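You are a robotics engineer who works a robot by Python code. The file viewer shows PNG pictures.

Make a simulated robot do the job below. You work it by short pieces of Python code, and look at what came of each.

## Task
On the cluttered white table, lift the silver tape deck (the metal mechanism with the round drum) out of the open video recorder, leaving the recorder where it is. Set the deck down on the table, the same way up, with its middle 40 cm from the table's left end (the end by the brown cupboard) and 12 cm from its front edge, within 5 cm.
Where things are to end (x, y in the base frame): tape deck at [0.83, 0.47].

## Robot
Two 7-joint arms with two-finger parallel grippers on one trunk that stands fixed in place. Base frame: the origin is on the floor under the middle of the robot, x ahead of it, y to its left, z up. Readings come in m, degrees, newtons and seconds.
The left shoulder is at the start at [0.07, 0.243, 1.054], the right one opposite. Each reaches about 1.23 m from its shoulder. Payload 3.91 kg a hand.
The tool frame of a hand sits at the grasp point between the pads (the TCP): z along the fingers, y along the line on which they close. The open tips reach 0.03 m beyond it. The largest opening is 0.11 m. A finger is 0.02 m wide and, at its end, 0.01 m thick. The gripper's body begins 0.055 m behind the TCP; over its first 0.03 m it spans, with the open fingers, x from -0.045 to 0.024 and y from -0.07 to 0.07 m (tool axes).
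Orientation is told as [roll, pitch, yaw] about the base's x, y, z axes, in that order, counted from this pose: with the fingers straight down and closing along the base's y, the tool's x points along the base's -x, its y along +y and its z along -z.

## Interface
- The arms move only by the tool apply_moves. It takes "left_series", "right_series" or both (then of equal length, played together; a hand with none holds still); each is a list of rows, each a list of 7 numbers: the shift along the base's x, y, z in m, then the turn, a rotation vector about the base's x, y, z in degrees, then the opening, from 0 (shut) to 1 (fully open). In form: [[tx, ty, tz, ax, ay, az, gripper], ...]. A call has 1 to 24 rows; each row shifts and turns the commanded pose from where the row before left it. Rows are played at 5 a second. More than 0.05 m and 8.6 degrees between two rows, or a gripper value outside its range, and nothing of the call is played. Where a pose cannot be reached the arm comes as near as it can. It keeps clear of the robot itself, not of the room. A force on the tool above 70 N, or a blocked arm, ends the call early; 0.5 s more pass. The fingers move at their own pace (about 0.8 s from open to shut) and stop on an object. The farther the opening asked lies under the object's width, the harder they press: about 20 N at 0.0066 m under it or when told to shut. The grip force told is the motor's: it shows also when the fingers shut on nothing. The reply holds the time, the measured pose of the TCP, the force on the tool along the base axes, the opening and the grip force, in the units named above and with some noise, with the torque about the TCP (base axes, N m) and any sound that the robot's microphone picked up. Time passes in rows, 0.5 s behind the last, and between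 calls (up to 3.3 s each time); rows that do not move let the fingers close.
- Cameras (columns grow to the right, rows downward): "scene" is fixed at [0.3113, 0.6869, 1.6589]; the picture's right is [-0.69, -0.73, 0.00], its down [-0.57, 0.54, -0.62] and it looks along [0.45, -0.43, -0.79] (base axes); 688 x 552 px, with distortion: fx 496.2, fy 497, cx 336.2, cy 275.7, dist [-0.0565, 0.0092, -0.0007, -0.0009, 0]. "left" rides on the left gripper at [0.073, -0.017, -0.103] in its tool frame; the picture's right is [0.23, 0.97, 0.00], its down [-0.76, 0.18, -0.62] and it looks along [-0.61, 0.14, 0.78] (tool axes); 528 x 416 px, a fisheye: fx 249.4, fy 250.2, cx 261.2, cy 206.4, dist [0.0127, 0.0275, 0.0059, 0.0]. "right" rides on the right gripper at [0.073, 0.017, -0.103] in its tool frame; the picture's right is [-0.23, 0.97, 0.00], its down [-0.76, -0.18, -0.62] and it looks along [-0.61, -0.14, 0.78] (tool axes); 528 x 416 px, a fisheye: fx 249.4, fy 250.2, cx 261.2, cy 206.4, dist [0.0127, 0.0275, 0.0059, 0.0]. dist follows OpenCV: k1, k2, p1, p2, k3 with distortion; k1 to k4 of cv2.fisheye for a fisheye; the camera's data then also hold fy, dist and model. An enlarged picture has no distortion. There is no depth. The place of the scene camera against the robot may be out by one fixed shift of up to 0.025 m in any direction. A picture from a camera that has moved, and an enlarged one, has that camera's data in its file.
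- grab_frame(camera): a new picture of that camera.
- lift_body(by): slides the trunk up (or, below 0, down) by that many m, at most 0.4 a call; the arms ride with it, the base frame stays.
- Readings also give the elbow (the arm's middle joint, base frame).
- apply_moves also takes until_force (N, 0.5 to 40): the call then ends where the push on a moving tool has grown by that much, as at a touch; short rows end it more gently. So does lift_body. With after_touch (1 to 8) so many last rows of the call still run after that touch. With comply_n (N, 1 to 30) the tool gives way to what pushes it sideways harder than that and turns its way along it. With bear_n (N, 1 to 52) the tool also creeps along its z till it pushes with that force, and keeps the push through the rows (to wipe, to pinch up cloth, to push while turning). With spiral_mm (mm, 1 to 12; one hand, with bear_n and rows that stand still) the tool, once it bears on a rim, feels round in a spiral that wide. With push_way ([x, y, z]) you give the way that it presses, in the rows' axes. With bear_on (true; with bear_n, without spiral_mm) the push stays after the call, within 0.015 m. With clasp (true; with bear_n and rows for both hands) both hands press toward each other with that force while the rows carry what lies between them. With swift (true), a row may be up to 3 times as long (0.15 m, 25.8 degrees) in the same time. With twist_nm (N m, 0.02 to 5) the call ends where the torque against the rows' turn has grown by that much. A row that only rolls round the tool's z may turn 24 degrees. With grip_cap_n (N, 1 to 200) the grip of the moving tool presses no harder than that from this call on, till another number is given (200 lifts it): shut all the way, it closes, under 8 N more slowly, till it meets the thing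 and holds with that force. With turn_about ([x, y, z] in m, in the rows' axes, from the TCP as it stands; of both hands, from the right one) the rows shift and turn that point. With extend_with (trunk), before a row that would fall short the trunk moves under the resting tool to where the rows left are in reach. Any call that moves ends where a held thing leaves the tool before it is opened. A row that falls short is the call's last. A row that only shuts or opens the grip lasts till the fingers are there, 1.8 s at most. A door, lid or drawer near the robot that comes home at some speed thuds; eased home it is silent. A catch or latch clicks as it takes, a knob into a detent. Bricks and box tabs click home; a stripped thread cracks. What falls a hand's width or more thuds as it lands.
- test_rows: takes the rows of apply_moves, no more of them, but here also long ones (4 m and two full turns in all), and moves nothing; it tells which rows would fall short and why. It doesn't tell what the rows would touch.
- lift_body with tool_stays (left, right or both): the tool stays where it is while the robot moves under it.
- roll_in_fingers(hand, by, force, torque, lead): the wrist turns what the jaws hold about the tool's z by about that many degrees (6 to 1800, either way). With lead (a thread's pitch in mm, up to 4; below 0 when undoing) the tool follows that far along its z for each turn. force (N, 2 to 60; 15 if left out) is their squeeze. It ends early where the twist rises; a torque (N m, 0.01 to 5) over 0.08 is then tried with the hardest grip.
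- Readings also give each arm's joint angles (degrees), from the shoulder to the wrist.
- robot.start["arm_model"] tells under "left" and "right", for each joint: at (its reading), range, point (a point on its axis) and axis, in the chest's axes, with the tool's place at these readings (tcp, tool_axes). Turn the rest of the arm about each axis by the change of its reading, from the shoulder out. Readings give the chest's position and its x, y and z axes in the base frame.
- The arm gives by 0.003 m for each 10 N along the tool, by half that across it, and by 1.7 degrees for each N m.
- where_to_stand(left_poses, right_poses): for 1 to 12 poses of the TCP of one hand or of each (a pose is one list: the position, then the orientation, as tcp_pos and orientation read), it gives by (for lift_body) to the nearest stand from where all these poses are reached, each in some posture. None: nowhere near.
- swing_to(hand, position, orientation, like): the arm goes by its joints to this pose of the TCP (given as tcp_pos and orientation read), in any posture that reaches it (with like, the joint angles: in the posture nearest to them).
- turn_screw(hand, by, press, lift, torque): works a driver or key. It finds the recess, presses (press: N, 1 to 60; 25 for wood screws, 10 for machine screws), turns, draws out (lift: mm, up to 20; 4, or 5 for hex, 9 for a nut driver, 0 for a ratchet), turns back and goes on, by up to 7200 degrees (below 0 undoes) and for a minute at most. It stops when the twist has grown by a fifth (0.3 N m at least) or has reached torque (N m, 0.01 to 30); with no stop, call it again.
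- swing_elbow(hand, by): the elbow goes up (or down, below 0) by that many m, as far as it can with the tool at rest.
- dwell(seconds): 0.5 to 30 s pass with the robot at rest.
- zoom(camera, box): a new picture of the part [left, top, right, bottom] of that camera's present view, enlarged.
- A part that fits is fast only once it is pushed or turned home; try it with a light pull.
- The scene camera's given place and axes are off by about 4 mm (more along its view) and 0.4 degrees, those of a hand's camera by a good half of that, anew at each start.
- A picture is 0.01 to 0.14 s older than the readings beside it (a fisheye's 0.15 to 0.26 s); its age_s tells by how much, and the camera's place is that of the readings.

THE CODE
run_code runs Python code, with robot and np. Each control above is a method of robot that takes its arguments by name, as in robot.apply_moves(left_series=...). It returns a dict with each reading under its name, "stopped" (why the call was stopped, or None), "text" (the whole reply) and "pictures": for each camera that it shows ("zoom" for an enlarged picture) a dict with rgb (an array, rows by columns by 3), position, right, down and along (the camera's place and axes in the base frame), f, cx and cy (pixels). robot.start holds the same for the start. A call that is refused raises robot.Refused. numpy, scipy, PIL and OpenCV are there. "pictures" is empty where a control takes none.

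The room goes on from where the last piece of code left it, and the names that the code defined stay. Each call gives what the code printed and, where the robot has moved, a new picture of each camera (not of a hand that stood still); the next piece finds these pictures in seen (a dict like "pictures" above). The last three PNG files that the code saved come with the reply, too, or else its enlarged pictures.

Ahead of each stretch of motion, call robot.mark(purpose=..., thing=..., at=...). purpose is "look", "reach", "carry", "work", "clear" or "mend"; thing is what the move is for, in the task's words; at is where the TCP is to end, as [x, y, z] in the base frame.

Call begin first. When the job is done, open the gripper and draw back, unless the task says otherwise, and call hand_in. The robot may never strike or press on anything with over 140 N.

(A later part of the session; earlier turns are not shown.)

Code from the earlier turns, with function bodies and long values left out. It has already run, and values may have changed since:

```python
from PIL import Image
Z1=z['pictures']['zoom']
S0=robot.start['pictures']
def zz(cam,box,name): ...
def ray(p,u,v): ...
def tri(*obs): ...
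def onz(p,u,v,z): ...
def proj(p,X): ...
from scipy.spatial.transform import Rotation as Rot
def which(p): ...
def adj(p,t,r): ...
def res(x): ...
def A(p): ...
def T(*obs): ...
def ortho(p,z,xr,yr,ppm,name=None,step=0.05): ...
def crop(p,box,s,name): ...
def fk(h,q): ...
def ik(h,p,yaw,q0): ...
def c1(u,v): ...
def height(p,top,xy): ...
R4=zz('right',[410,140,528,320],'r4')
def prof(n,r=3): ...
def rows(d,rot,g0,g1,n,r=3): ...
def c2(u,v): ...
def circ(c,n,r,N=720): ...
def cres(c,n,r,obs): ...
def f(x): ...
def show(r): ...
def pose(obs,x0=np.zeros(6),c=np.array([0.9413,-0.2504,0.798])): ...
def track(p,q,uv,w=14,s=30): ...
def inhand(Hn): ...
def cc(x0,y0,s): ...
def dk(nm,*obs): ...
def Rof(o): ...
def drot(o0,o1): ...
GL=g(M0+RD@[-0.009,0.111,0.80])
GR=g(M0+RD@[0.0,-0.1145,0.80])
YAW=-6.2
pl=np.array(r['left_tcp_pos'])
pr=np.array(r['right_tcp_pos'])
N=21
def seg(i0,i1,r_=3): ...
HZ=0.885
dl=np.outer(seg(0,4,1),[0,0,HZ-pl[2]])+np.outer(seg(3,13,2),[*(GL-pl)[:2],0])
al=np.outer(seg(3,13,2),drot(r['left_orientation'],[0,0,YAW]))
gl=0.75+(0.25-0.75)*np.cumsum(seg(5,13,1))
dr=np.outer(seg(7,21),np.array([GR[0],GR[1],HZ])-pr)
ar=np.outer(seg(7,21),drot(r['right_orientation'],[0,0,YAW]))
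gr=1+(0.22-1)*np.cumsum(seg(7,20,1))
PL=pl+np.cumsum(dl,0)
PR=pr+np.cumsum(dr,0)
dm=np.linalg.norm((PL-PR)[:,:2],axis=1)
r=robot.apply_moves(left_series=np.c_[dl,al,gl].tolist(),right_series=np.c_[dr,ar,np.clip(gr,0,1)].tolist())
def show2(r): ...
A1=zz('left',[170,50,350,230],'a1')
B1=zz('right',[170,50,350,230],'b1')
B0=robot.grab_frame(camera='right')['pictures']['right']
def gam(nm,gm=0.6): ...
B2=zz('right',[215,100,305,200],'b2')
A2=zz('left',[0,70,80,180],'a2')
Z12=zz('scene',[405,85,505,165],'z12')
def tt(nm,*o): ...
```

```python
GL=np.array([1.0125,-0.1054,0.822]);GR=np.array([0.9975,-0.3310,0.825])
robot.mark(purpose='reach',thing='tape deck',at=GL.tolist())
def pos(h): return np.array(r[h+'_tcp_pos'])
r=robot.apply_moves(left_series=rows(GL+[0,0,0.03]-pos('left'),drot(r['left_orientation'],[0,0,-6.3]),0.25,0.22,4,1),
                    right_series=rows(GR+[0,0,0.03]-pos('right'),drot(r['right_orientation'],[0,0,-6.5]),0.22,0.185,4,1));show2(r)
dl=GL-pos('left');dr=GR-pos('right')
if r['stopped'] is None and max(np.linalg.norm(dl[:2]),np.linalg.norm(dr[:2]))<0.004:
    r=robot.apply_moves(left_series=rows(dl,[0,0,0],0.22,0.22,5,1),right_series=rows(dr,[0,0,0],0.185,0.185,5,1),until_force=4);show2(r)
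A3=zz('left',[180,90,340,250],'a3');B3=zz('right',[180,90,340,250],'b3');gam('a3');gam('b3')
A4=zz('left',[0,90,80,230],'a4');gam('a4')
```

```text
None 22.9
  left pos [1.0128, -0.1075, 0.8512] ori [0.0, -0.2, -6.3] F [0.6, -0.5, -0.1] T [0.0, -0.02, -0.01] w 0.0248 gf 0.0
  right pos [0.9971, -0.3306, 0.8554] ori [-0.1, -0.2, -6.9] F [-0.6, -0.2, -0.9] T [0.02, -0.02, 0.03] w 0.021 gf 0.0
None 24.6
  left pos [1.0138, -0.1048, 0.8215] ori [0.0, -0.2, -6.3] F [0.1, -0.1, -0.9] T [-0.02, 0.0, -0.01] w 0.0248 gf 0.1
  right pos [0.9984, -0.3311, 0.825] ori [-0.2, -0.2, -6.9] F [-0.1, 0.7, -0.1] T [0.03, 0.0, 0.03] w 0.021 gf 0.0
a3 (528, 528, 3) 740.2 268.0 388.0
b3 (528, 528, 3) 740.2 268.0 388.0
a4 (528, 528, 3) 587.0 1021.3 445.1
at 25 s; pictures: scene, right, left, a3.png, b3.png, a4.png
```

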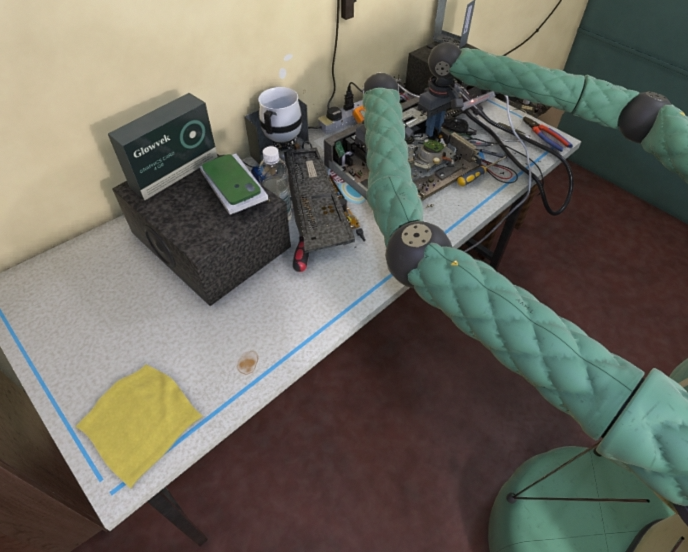

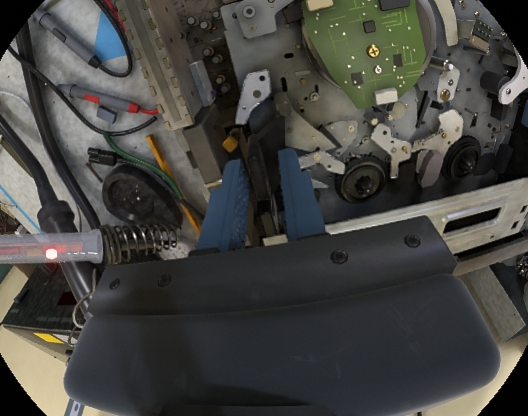

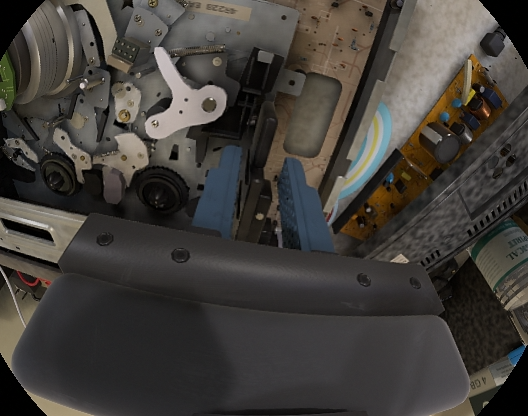

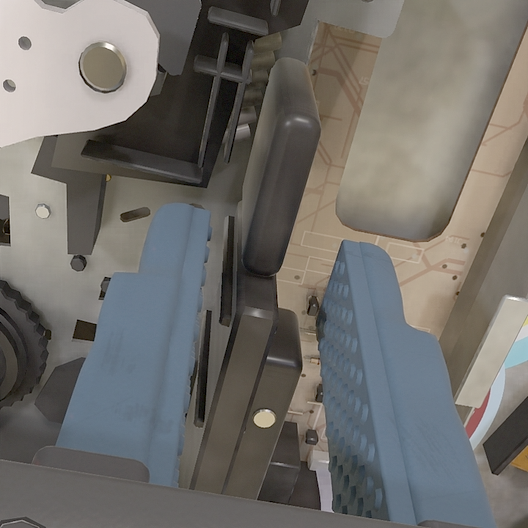

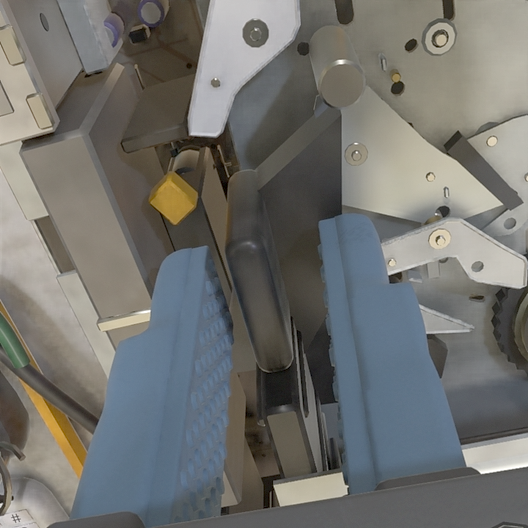

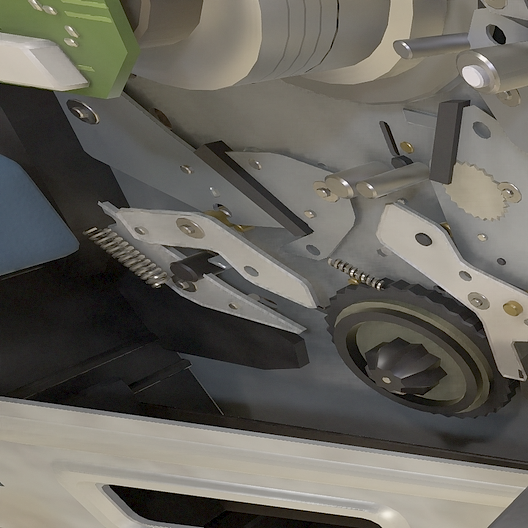

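```python
r=robot.apply_moves(left_series=[[0,0,0,0,0,0,0]],right_series=[[0,0,0,0,0,0,0]]);show2(r)
A5=robot.grab_frame(camera='left')['pictures']['left'];B5=robot.grab_frame(camera='right')['pictures']['right']
A5z=zz('left',[90,10,330,230],'a5');B5z=zz('right',[200,0,440,230],'b5')
rG=r
if 0.003<r['left_gripper_width']<0.013 and 0.003<r['right_gripper_width']<0.013:
    robot.mark(purpose='carry',thing='tape deck',at=[0.826,0.58,0.80])
    rr=[[-0.0005,0,0.004,0,0,0,0],[-0.003,0.0005,0.003,0,0,0,0],[-0.003,0.0005,0.003,0,0,0,0],[-0.0015,0.0005,0.004,0,0,0,0],[-0.001,0.0005,0.005,0,0,0,0]]
    r=robot.apply_moves(left_series=rr,right_series=rr,until_force=14);show2(r)
    A6z=zz('left',[90,10,330,230],'a6');B6z=zz('right',[200,0,440,230],'b6')
```

```text
None 25.3
  left pos [1.0127, -0.1056, 0.8209] ori [-0.7, -0.2, -6.5] F [-1.6, 0.3, -0.5] T [-0.44, -0.01, -0.24] w 0.0076 gf 19.6
  right pos [0.9981, -0.3316, 0.8248] ori [-0.7, -0.2, -7.0] F [2.6, 0.0, 0.2] T [-0.31, 0.05, -0.1] w 0.0071 gf 19.7
a5 (528, 528, 3) 385.5 392.5 466.9
b5 (528, 528, 3) 369.3 117.1 479.3
None 26.8
  left pos [1.0034, -0.102, 0.838] ori [-0.6, -0.1, -6.5] F [-0.9, -0.8, -2.1] T [-0.36, 0.05, -0.26] w 0.0078 gf 19.9
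  right pos [0.989, -0.3283, 0.8411] ori [-0.5, -0.1, -6.9] F [1.8, 1.2, -7.7] T [-0.29, 0.04, -0.01] w 0.007 gf 20.0
a6 (528, 528, 3) 385.5 392.5 466.9
b6 (528, 528, 3) 369.3 117.1 479.3
at 27 s; pictures: scene, right, left, b5.png, a6.png, b6.png
```

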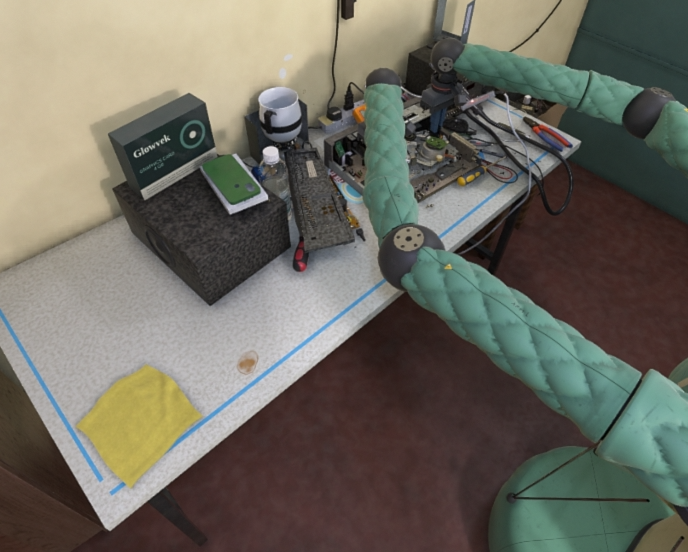

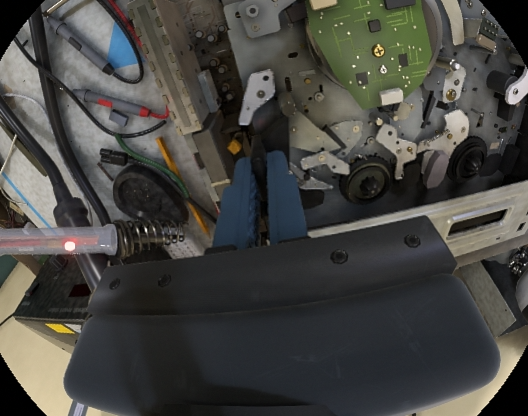

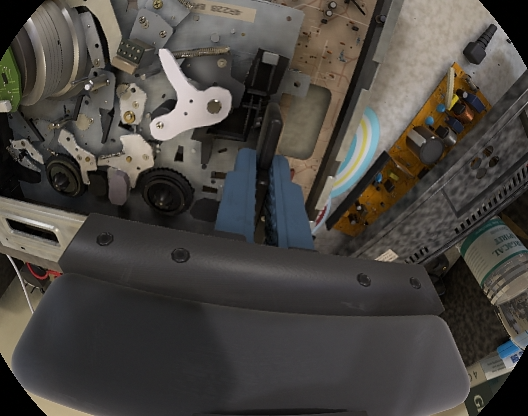

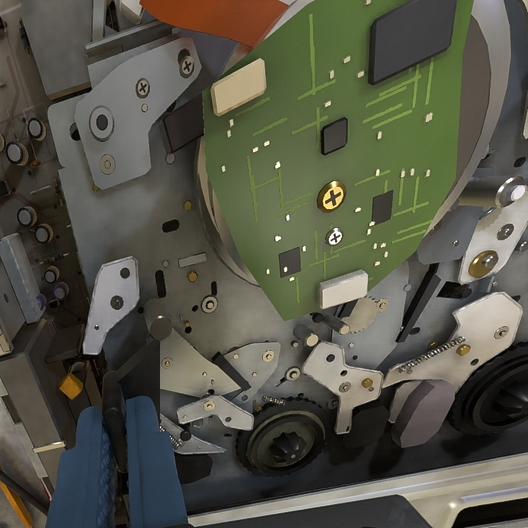

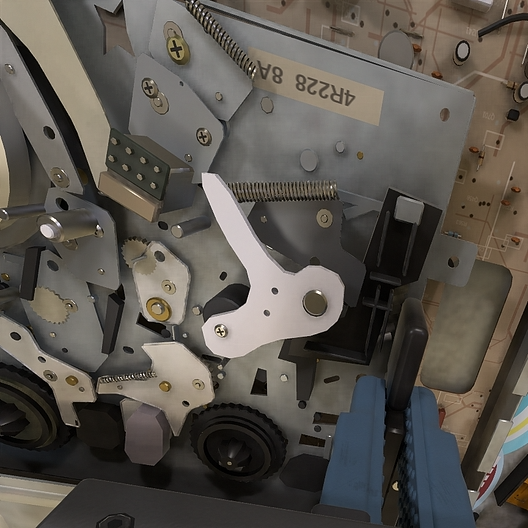

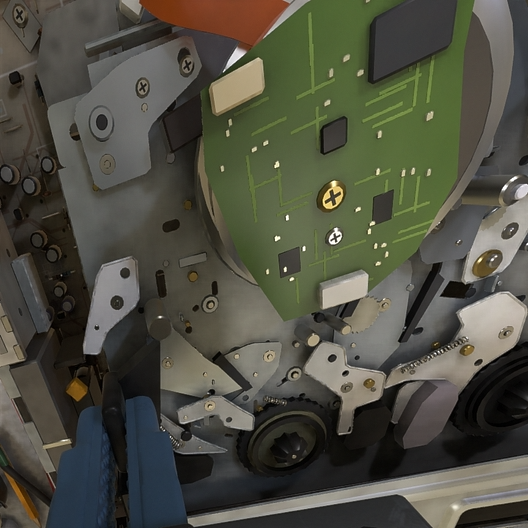

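```python
robot.mark(purpose='carry',thing='tape deck',at=[0.826,0.583,0.80])
N=9
d=np.outer(seg(0,9,2),[-0.008,0.002,0.066])+np.outer(seg(3,9,2),[-0.022,0.010,0])
dl=d+np.outer(seg(0,9,2),[0,0,0.005])
al=np.outer(seg(0,9,2),[0,0,-0.7])
r=robot.apply_moves(left_series=np.c_[dl,al,np.zeros(N)].tolist(),right_series=np.c_[d,np.zeros((N,4))].tolist());show2(r)
A7z=zz('left',[90,10,330,230],'a7');B7z=zz('right',[200,0,440,230],'b7')
def slip(Az,Bz):
    for uv in((315,302),(222,331),(177,50),(232,460)): print(np.round(np.array(track(A6z,Az,uv))-[*uv,0],1),end=' ')
    for uv in((332,196),(102,123),(210,405),(286,448)): print(np.round(np.array(track(B6z,Bz,uv))-[*uv,0],1),end=' ')
    print()
slip(A7z,B7z)
Z13=zz('scene',[310,60,520,228],'z13')
```

```text
None 29.1
  left pos [0.9741, -0.0905, 0.9096] ori [-0.2, 0.0, -7.2] F [-2.6, -0.7, -3.8] T [-0.19, 0.2, -0.29] w 0.0077 gf 19.8
  right pos [0.9596, -0.3155, 0.9098] ori [-0.1, 0.0, -7.2] F [2.4, -0.3, -5.6] T [-0.09, -0.18, -0.18] w 0.007 gf 19.7
a7 (528, 528, 3) 385.5 392.5 466.9
b7 (528, 528, 3) 369.3 117.1 479.3
[-0.5 -0.   0.9] [-0.   0.6  0.9] [-0.3  1.8  0.8] [0.8 0.2 0.9] [0.1 0.5 0.9] [ 0.4 -0.1  0.9] [0.2 0.1 0.9] [0.3 0.4 0.9] 
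z13 (548, 688, 3) 1584.1 86.9 699.8
at 29 s; pictures: scene, right, left, a7.png, b7.png, z13.png
```

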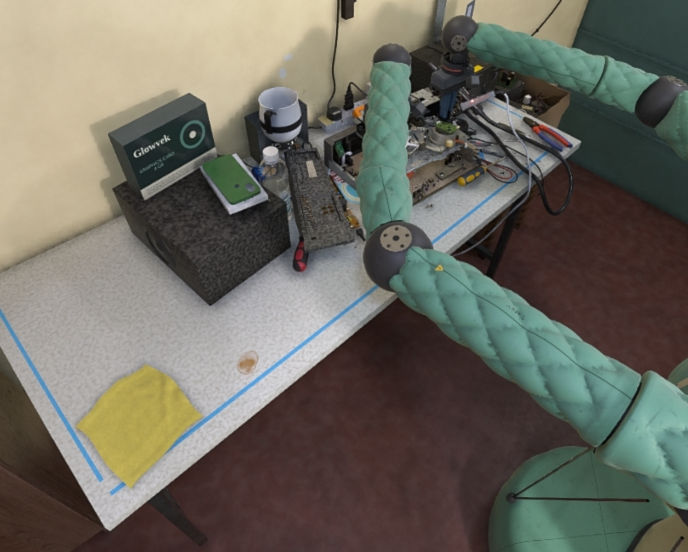

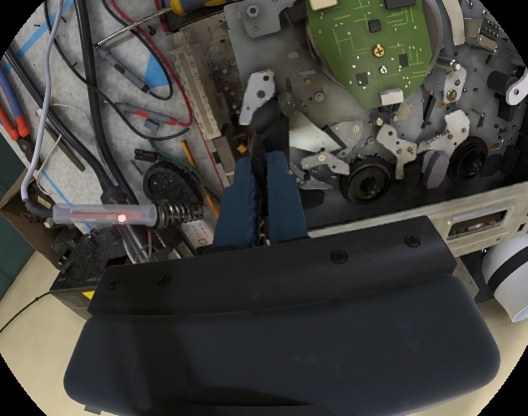

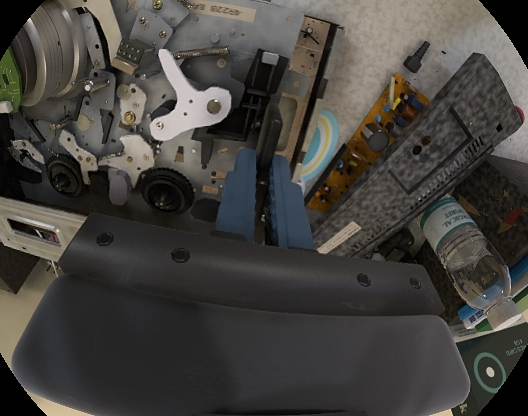

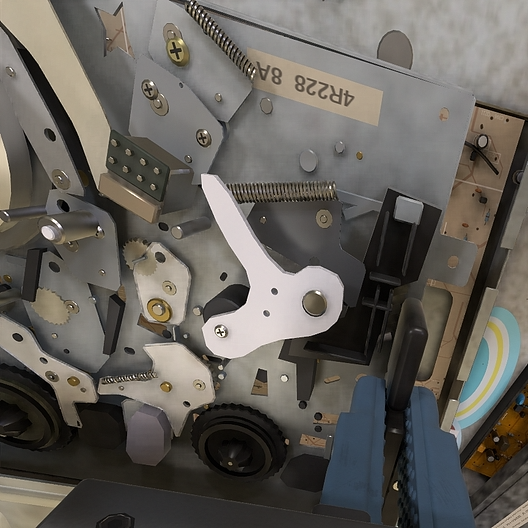

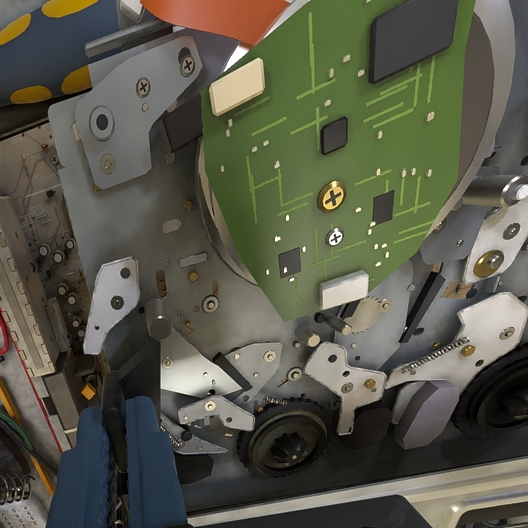

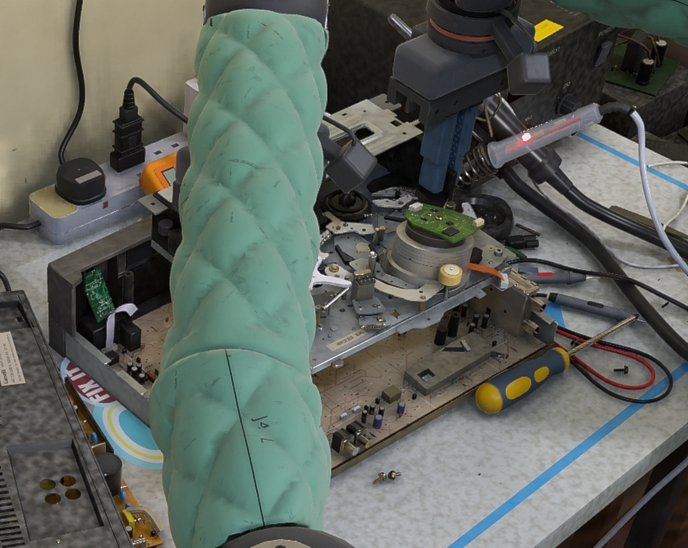

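```python
print('cover',T((R4,182,128),(seen['scene'],355,238)),T((R4,322,155),(seen['scene'],305,251)))
pl,pr=pos('left'),pos('right');mid=(pl+pr)/2
N=24
B=np.array([mid[:2],[0.81,-0.11],[0.80,-0.03],[0.826,0.470]])
t=np.linspace(0,1,2000)[:,None];cv=(1-t)**3*B[0]+3*(1-t)**2*t*B[1]+3*(1-t)*t**2*B[2]+t**3*B[3]
sl=np.r_[0,np.cumsum(np.linalg.norm(np.diff(cv,axis=0),axis=1))]
sN=np.r_[0,np.cumsum(prof(N,4))]
xy=np.c_[np.interp(sN*sl[-1],sl,cv[:,0]),np.interp(sN*sl[-1],sl,cv[:,1])]
zz_=mid[2]+np.r_[0,np.cumsum(seg(18,24,2))]*(0.862-mid[2])
yw=sN*7.2
def hand(p,dx):
    Pp=np.array([np.r_[xy[i],zz_[i]]+Rot.from_euler('z',yw[i],degrees=True).apply(p-mid)+[dx*sN[i],0,0] for i in range(N+1)])
    return np.c_[np.diff(Pp,axis=0),np.zeros((N,2)),np.diff(yw),np.zeros(N)],Pp[-1]
rl,el=hand(pl,-0.001);rr,er=hand(pr,0.001)
print(np.c_[xy,zz_][::2],np.linalg.norm(rl[:,:3],axis=1).max(),el,er)
tst=robot.test_rows(left_series=rl.tolist(),right_series=rr.tolist())['text'];print(tst)
assert xy[xy[:,1]>0.06,0].max()<0.835 and 'every row' in tst and T((R4,322,155),(seen['scene'],305,251))[0][2]<0.815
robot.mark(purpose='carry',thing='tape deck',at=[float(el[0]),float(el[1]),0.80])
r=robot.apply_moves(left_series=rl.tolist(),right_series=rr.tolist());show2(r)
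slip(zz('left',[90,10,330,230],'a8'),zz('right',[200,0,440,230],'b8'))
Z14=zz('scene',[130,200,400,416],'z14')
```

```text
cover (array([0.8612, 0.1195, 0.7828]), [0.0041, 0.0041]) (array([0.9094, 0.236 , 0.7887]), [0.0023, 0.0023])
[[ 0.9668 -0.203   0.9097]
 [ 0.9531 -0.1946  0.9097]
 [ 0.9069 -0.1615  0.9097]
 [ 0.8595 -0.1066  0.9097]
 [ 0.8324 -0.0391  0.9097]
 [ 0.8202  0.0327  0.9097]
 [ 0.8157  0.1055  0.9097]
 [ 0.815   0.1785  0.9097]
 [ 0.8165  0.2514  0.9097]
 [ 0.8191  0.3243  0.9097]
 [ 0.8223  0.3971  0.8978]
 [ 0.8252  0.4539  0.8739]
 [ 0.826   0.47    0.862 ]] 0.03749373419963557 [0.8181 0.5825 0.8619] [0.8339 0.3575 0.8621]
every row is in reach
None 34.3
  left pos [0.8172, 0.5854, 0.8647] ori [0.2, -0.4, 0.6] F [1.1, -3.5, -6.1] T [-0.04, -0.01, 0.11] w 0.0077 gf 19.7
  right pos [0.8345, 0.3605, 0.8623] ori [0.1, 0.2, 0.6] F [-0.9, 4.1, -4.5] T [0.08, 0.01, 0.15] w 0.007 gf 20.0
a8 (528, 528, 3) 385.5 392.5 466.9
b8 (528, 528, 3) 369.3 117.1 479.3
[-1.3  1.1  0.9] [-0.2  1.7  0.8] [-2.3  3.2  0.9] [2.1 0.3 0.9] [-2.1 -1.1  0.5] [-0.9  0.7  0.9] [-0.1 -0.3  0.7] [ 0.8 -0.2  0.9] 
z14 (548, 688, 3) 1244.8 525.5 191.2
at 34 s; pictures: scene, right, left, a8.png, b8.png, z14.png
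```

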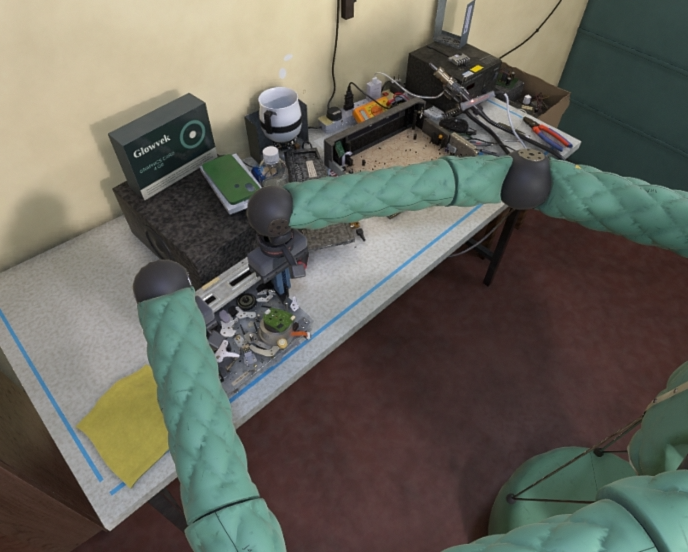

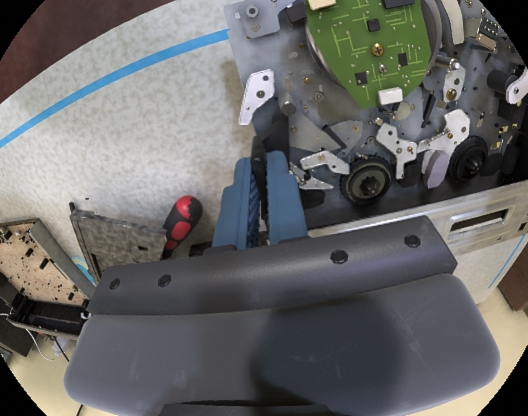

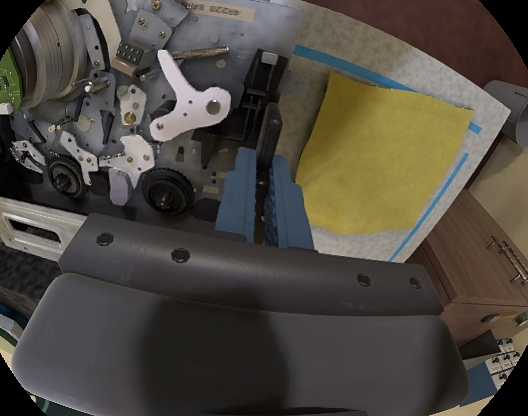

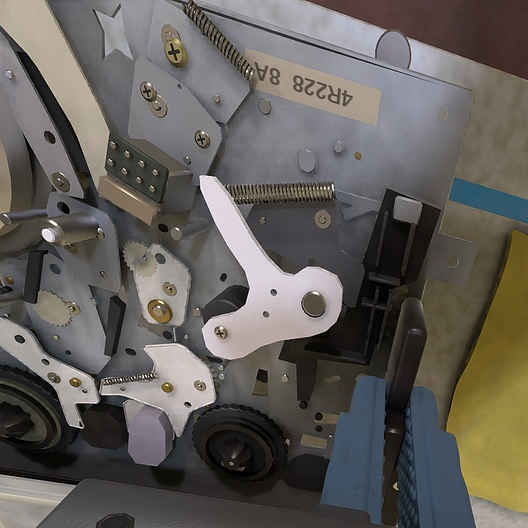

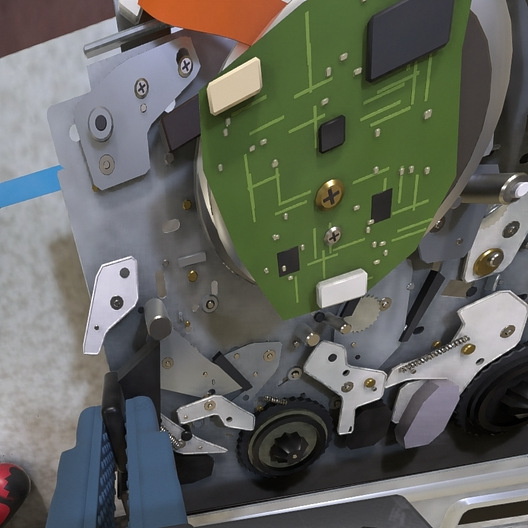

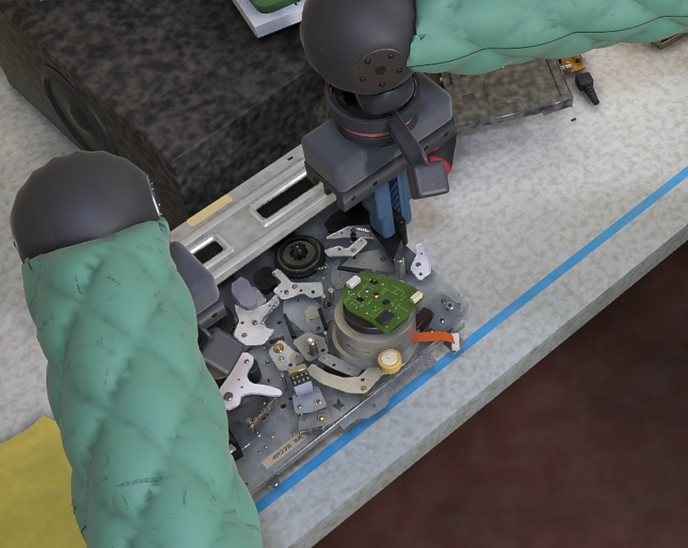

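```python
robot.mark(purpose='carry',thing='tape deck',at=[0.819,0.582,0.80])
r=robot.apply_moves(left_series=rows([0.002,-0.0032,-0.039],[0,0,0],0,0,4,1),right_series=rows([0.0015,-0.002,-0.038],[0,0,0],0,0,4,1));show2(r)
if r['stopped'] is None and r['left_contact_force'][2]+r['right_contact_force'][2]<-7.5:
    rr=[[0,0,-0.0025,0,0,0,0]]*14
    r=robot.apply_moves(left_series=rr,right_series=rr,until_force=3.5);show2(r)
slip(zz('left',[90,10,330,230],'a9'),zz('right',[200,0,440,230],'b9'))
Z15=zz('scene',[180,260,350,396],'z15')
```

```text
None 35.6
  left pos [0.8193, 0.5831, 0.8248] ori [-0.2, -0.3, 0.7] F [0.0, 0.3, -4.1] T [-0.18, -0.27, 0.08] w 0.0077 gf 20.3
  right pos [0.8354, 0.3574, 0.8243] ori [-0.2, 0.0, 0.5] F [-1.0, -1.1, -5.9] T [-0.12, 0.27, 0.1] w 0.007 gf 19.6
stopped in row 3 (right hand): the force on the tool changed by as much as was asked; the commanded pose now lies on the row's line, as far along as the tool got 36.7
  left pos [0.8192, 0.5817, 0.8217] ori [-0.2, -0.3, 0.6] F [-0.1, 1.8, -3.3] T [-0.27, -0.05, 0.02] w 0.0077 gf 19.8
  right pos [0.8365, 0.3561, 0.8212] ori [-0.2, 0.0, 0.4] F [0.4, -2.8, -6.8] T [-0.07, 0.07, 0.11] w 0.007 gf 19.8
a9 (528, 528, 3) 385.5 392.5 466.9
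b9 (528, 528, 3) 369.3 117.1 479.3
[-1.1  1.   0.9] [-0.1  1.4  0.8] [-2.   2.5  0.9] [1.8 0.3 0.9] [-1.7 -0.8  0.5] [-0.8  0.4  0.9] [-0.1 -0.5  0.7] [ 0.6 -0.3  0.9] 
z15 (548, 688, 3) 1985.7 631.4 62.9
at 37 s; pictures: scene, right, left, a9.png, b9.png, z15.png
```

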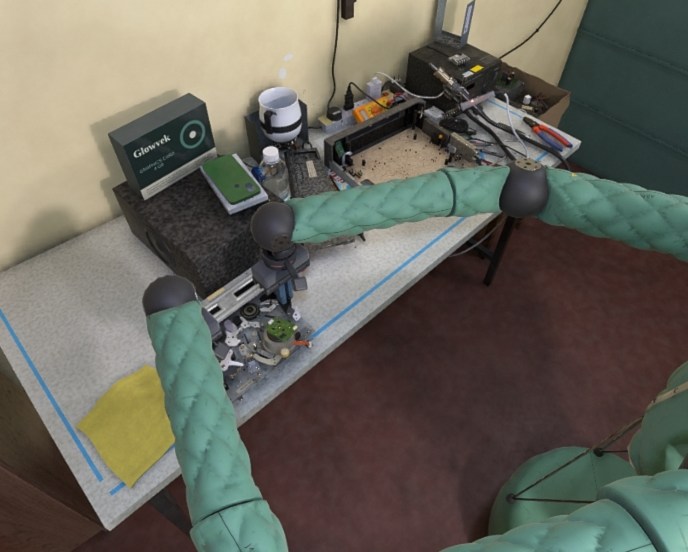

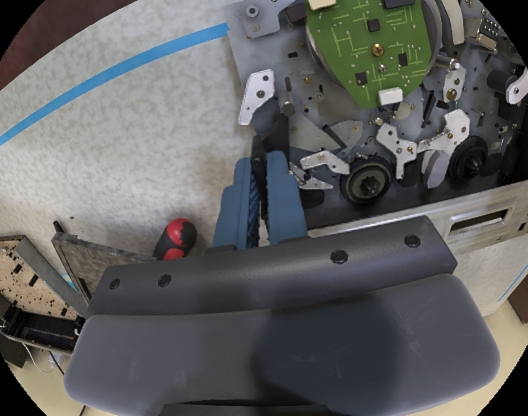

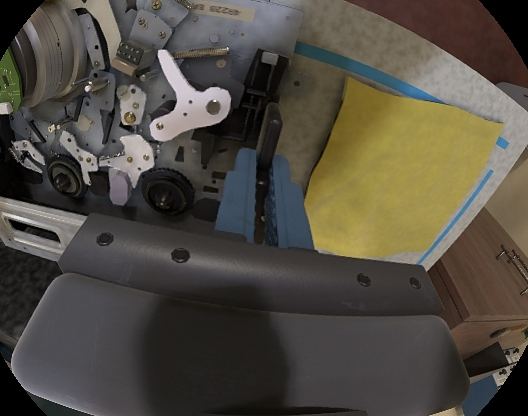

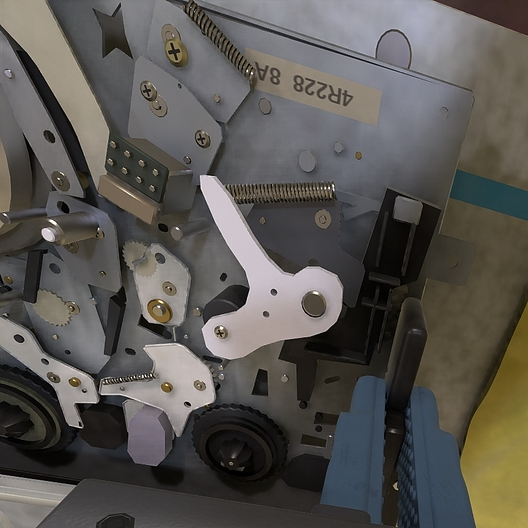

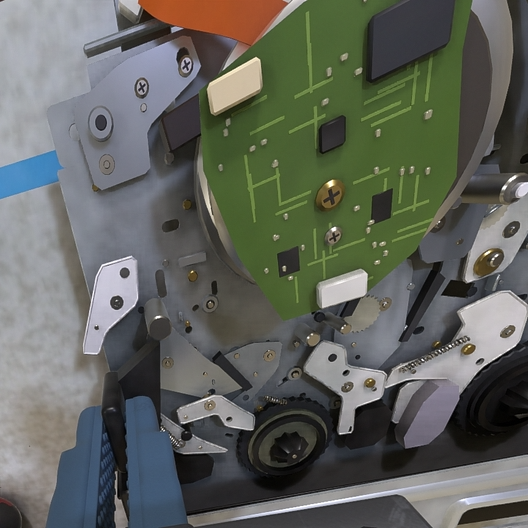

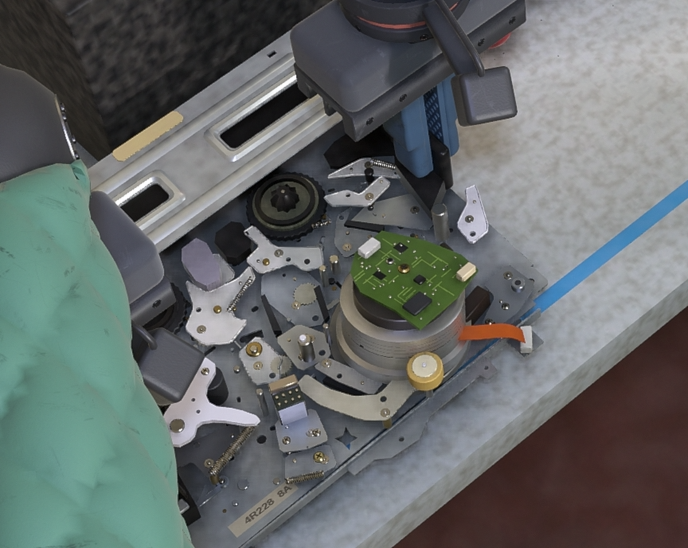

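```python
rr=[[0,0,-0.0025,0,0,0,0]]*12
r=robot.apply_moves(left_series=rr,right_series=rr,until_force=7.5);show2(r)
slip(zz('left',[90,10,330,230],'a9'),zz('right',[200,0,440,230],'b9'))
Z16=zz('scene',[180,260,350,396],'z16')
```

```text
None 39.5
  left pos [0.8193, 0.5828, 0.7941] ori [0.0, -0.5, 0.6] F [0.1, 5.4, -0.7] T [-0.09, -0.14, -0.09] w 0.0077 gf 20.1
  right pos [0.8355, 0.3572, 0.793] ori [-0.1, -0.1, 0.5] F [1.4, -5.5, -2.7] T [-0.04, 0.01, 0.11] w 0.007 gf 19.4
a9 (528, 528, 3) 385.5 392.5 466.9
b9 (528, 528, 3) 369.3 117.1 479.3
[-1.   0.9  0.9] [-0.1  1.3  0.8] [-1.7  2.7  0.9] [1.8 0.3 0.9] [-1.4 -0.9  0.5] [-0.6  0.3  0.9] [-0.1 -0.4  0.7] [ 0.7 -0.2  0.9] 
z16 (548, 688, 3) 1985.7 631.4 62.9
at 40 s; pictures: scene, right, left, a9.png, b9.png, z16.png
```

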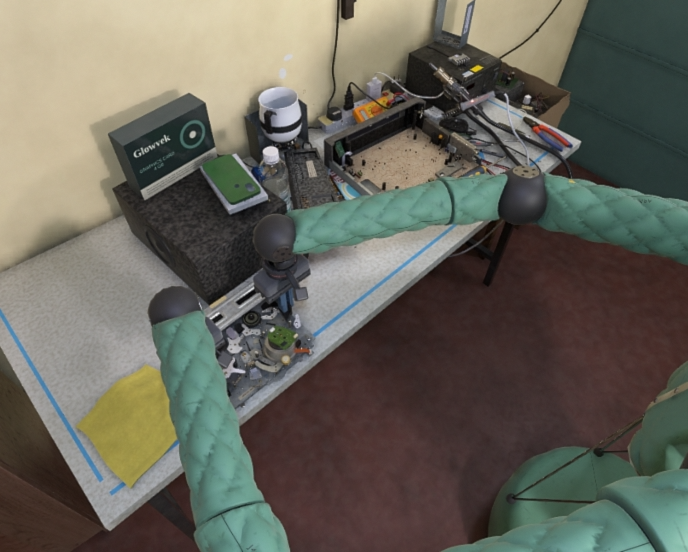

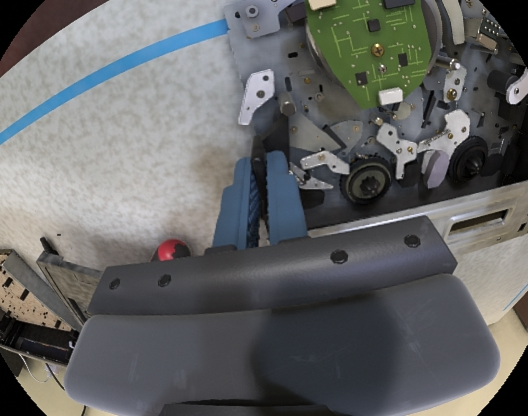

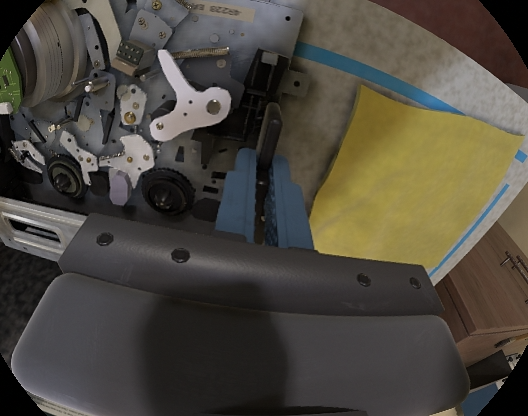

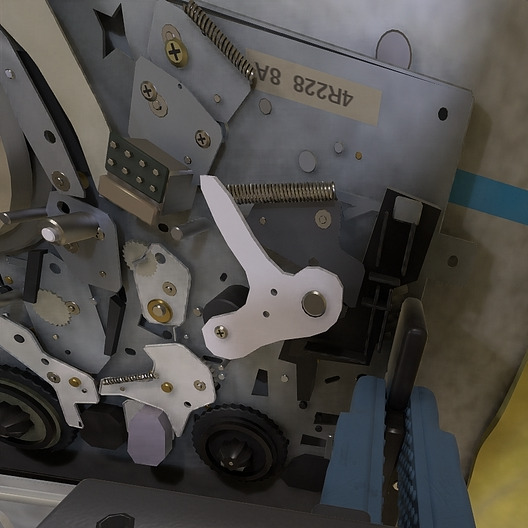

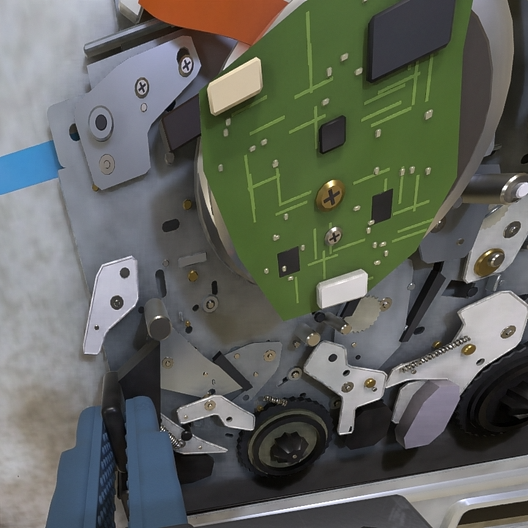

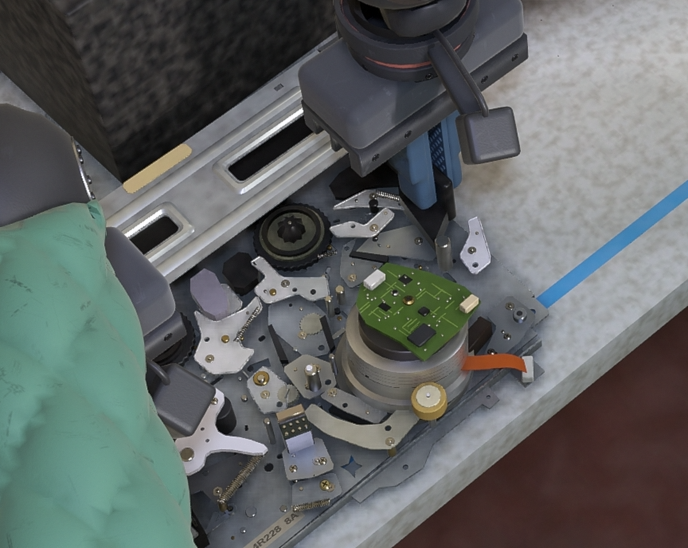

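```python
robot.mark(purpose='clear',thing='tape deck',at=[0.73,0.68,0.94])
r=robot.apply_moves(left_series=[[0,0.0006,-0.0005,0,0,0,0],[0,0,0,0,0,0,0.22]],right_series=[[0,-0.0006,-0.001,0,0,0,0],[0,0,0,0,0,0,0.2]]);show2(r)
assert r['left_gripper_width']>0.018 and r['right_gripper_width']>0.017
N=12
up=np.outer(seg(0,9,2),[0,0,0.146])
dl=up+np.outer(seg(4,12,2),[-0.09,0.10,0]);dr=up+np.outer(seg(4,12,2),[-0.11,-0.17,0])
go=np.cumsum(seg(5,12,1))
r=robot.apply_moves(left_series=np.c_[dl,np.zeros((N,3)),np.clip(0.22+0.78*go,0,1)].tolist(),right_series=np.c_[dr,np.zeros((N,3)),np.clip(0.2+0.8*go,0,1)].tolist());show2(r)
Z17=zz('scene',[150,250,360,418],'z17')
ortho(Z17,0.75,(0.65,1.05),(0.25,0.70),2000,'o1')
Z18=zz('scene',[310,80,500,230],'z18')
```

```text
None 41.1
  left pos [0.8197, 0.5816, 0.7903] ori [0.1, -0.2, 0.3] F [-1.0, 0.0, -0.1] T [-0.01, -0.03, 0.01] w 0.0241 gf 0.1
  right pos [0.8353, 0.3561, 0.7895] ori [-0.2, -0.1, 0.5] F [-0.4, 0.4, 0.1] T [0.03, 0.0, -0.04] w 0.0224 gf 0.1
None 43.9
  left pos [0.7293, 0.6818, 0.9386] ori [0.1, -0.1, 0.3] F [0.3, 0.6, -0.3] T [0.02, 0.0, -0.02] w 0.1096 gf 0.0
  right pos [0.7271, 0.1858, 0.9351] ori [-0.1, 0.0, 0.6] F [0.1, 0.5, -0.3] T [-0.02, -0.02, -0.04] w 0.1094 gf 0.0
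z17 (548, 688, 3) 1601.6 609.3 83.3
z18 (548, 688, 3) 1771.3 93.9 709.1
at 44 s; pictures: scene, right, left, z17.png, o1.png, z18.png
```

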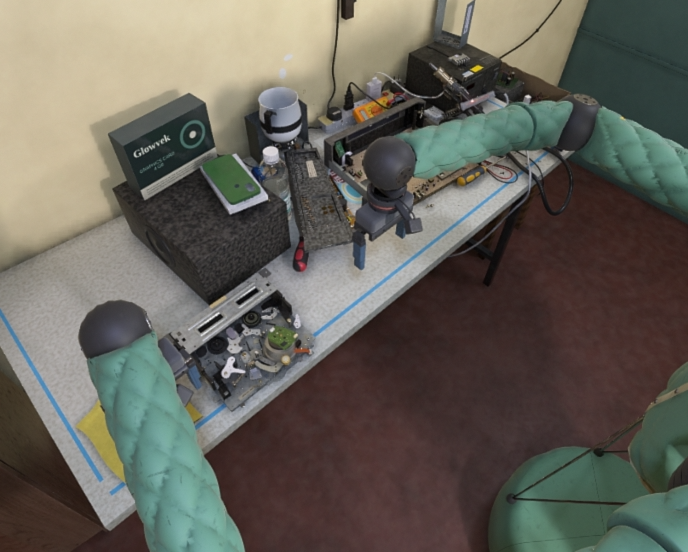

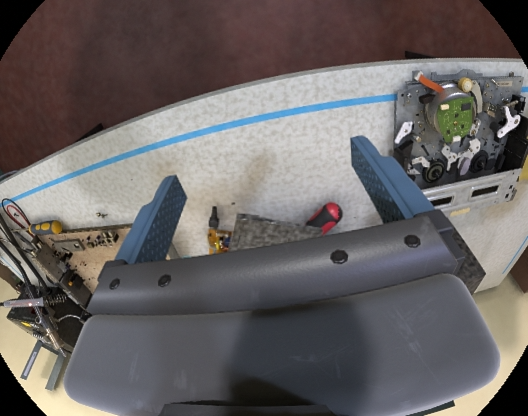

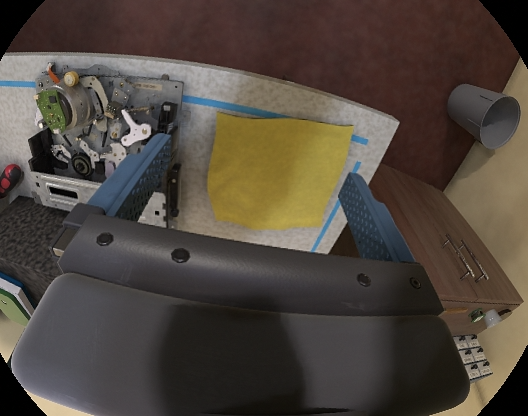

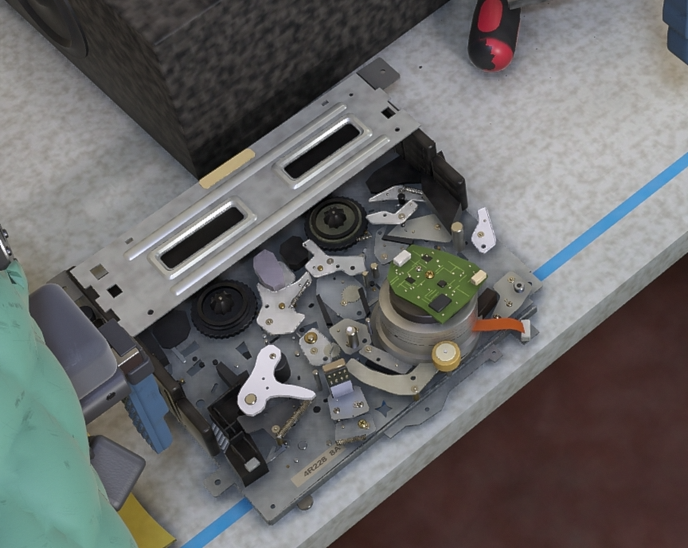

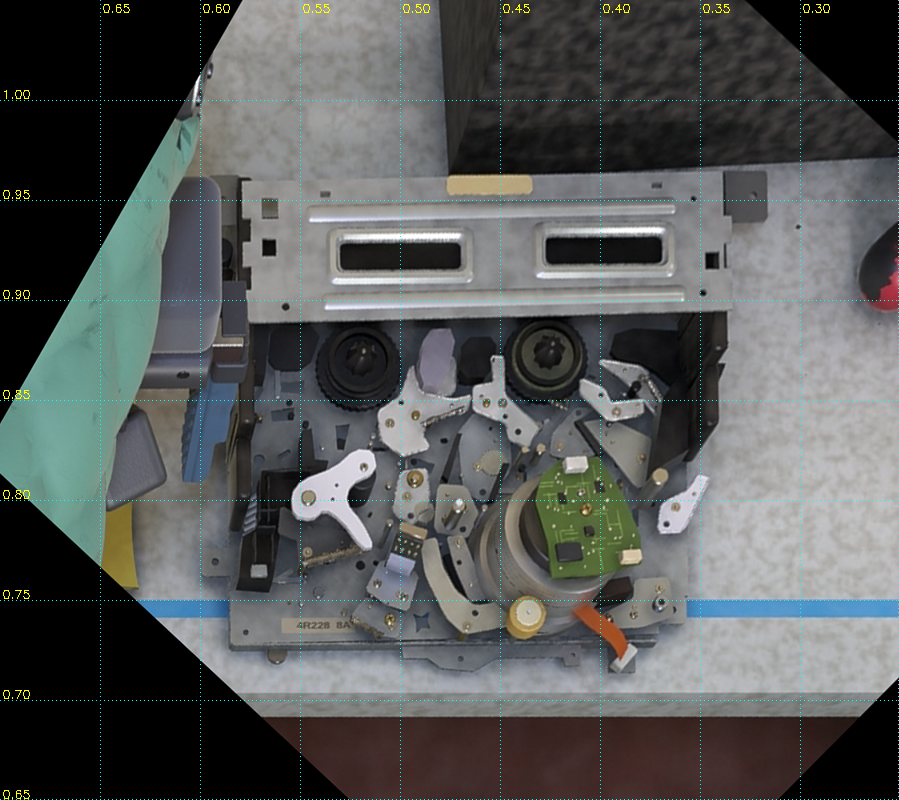

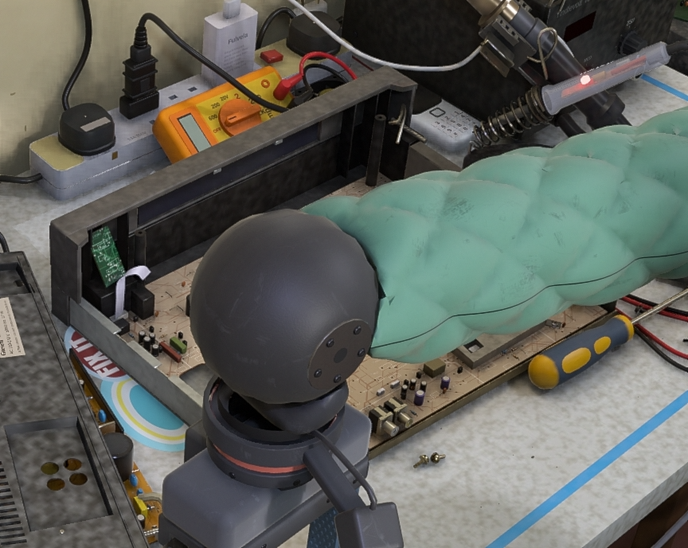

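```python
cs=np.array([onz(A(Z17),271,521,0.748),onz(A(Z17),541,286,0.748),onz(A(Z17),72,269,0.794),onz(A(Z17),355,72,0.794)]);print(cs)
m=np.array([(cs[:,0].min()+cs[:,0].max())/2,(cs[:,1].min()+cs[:,1].max())/2]);print('middle',m,'from left end',0.868-m[1],'from front',m[0]-0.707)
Sn=robot.grab_frame(camera='scene')['pictures']['scene']
for k,uv in dict(rec=(62,228),rec2=(400,85),rec3=(395,415),iron=(587,80),driver=(560,368),screws=(430,460)).items(): print(k,np.round(np.array(track(Z1,Z18,uv))-[*uv,0],1))
for k,uv in dict(bottle=(270,156),red=(300,258),phone=(235,185),box=(160,150),cover=(310,175)).items(): print(k,np.round(np.array(track(S0['scene'],Sn,uv,w=7,s=10))-[*uv,0],1))
```

```text
[[0.7278 0.5832 0.748 ]
 [0.7395 0.3584 0.748 ]
 [0.928  0.5831 0.794 ]
 [0.9333 0.3562 0.794 ]]
middle [0.8306 0.4697] from left end 0.3983 from front 0.12355000000000005
rec [0.4 0.1 1. ]
rec2 [0.6 0.3 1. ]
rec3 [0.3 0.1 0.9]
iron [-0. -0.  1.]
driver [-0.  -0.1  1. ]
screws [-0.  -0.1  1. ]
bottle [-0.1  0.1  1. ]
red [0.3 0.3 0.7]
phone [0. 0. 1.]
box [-0.1 -0.   1. ]
cover [ 0. -0.  1.]
at 44 s; pictures: none, as the robot has not moved
```

Request:
hand_in()

```text
Handed in.
```

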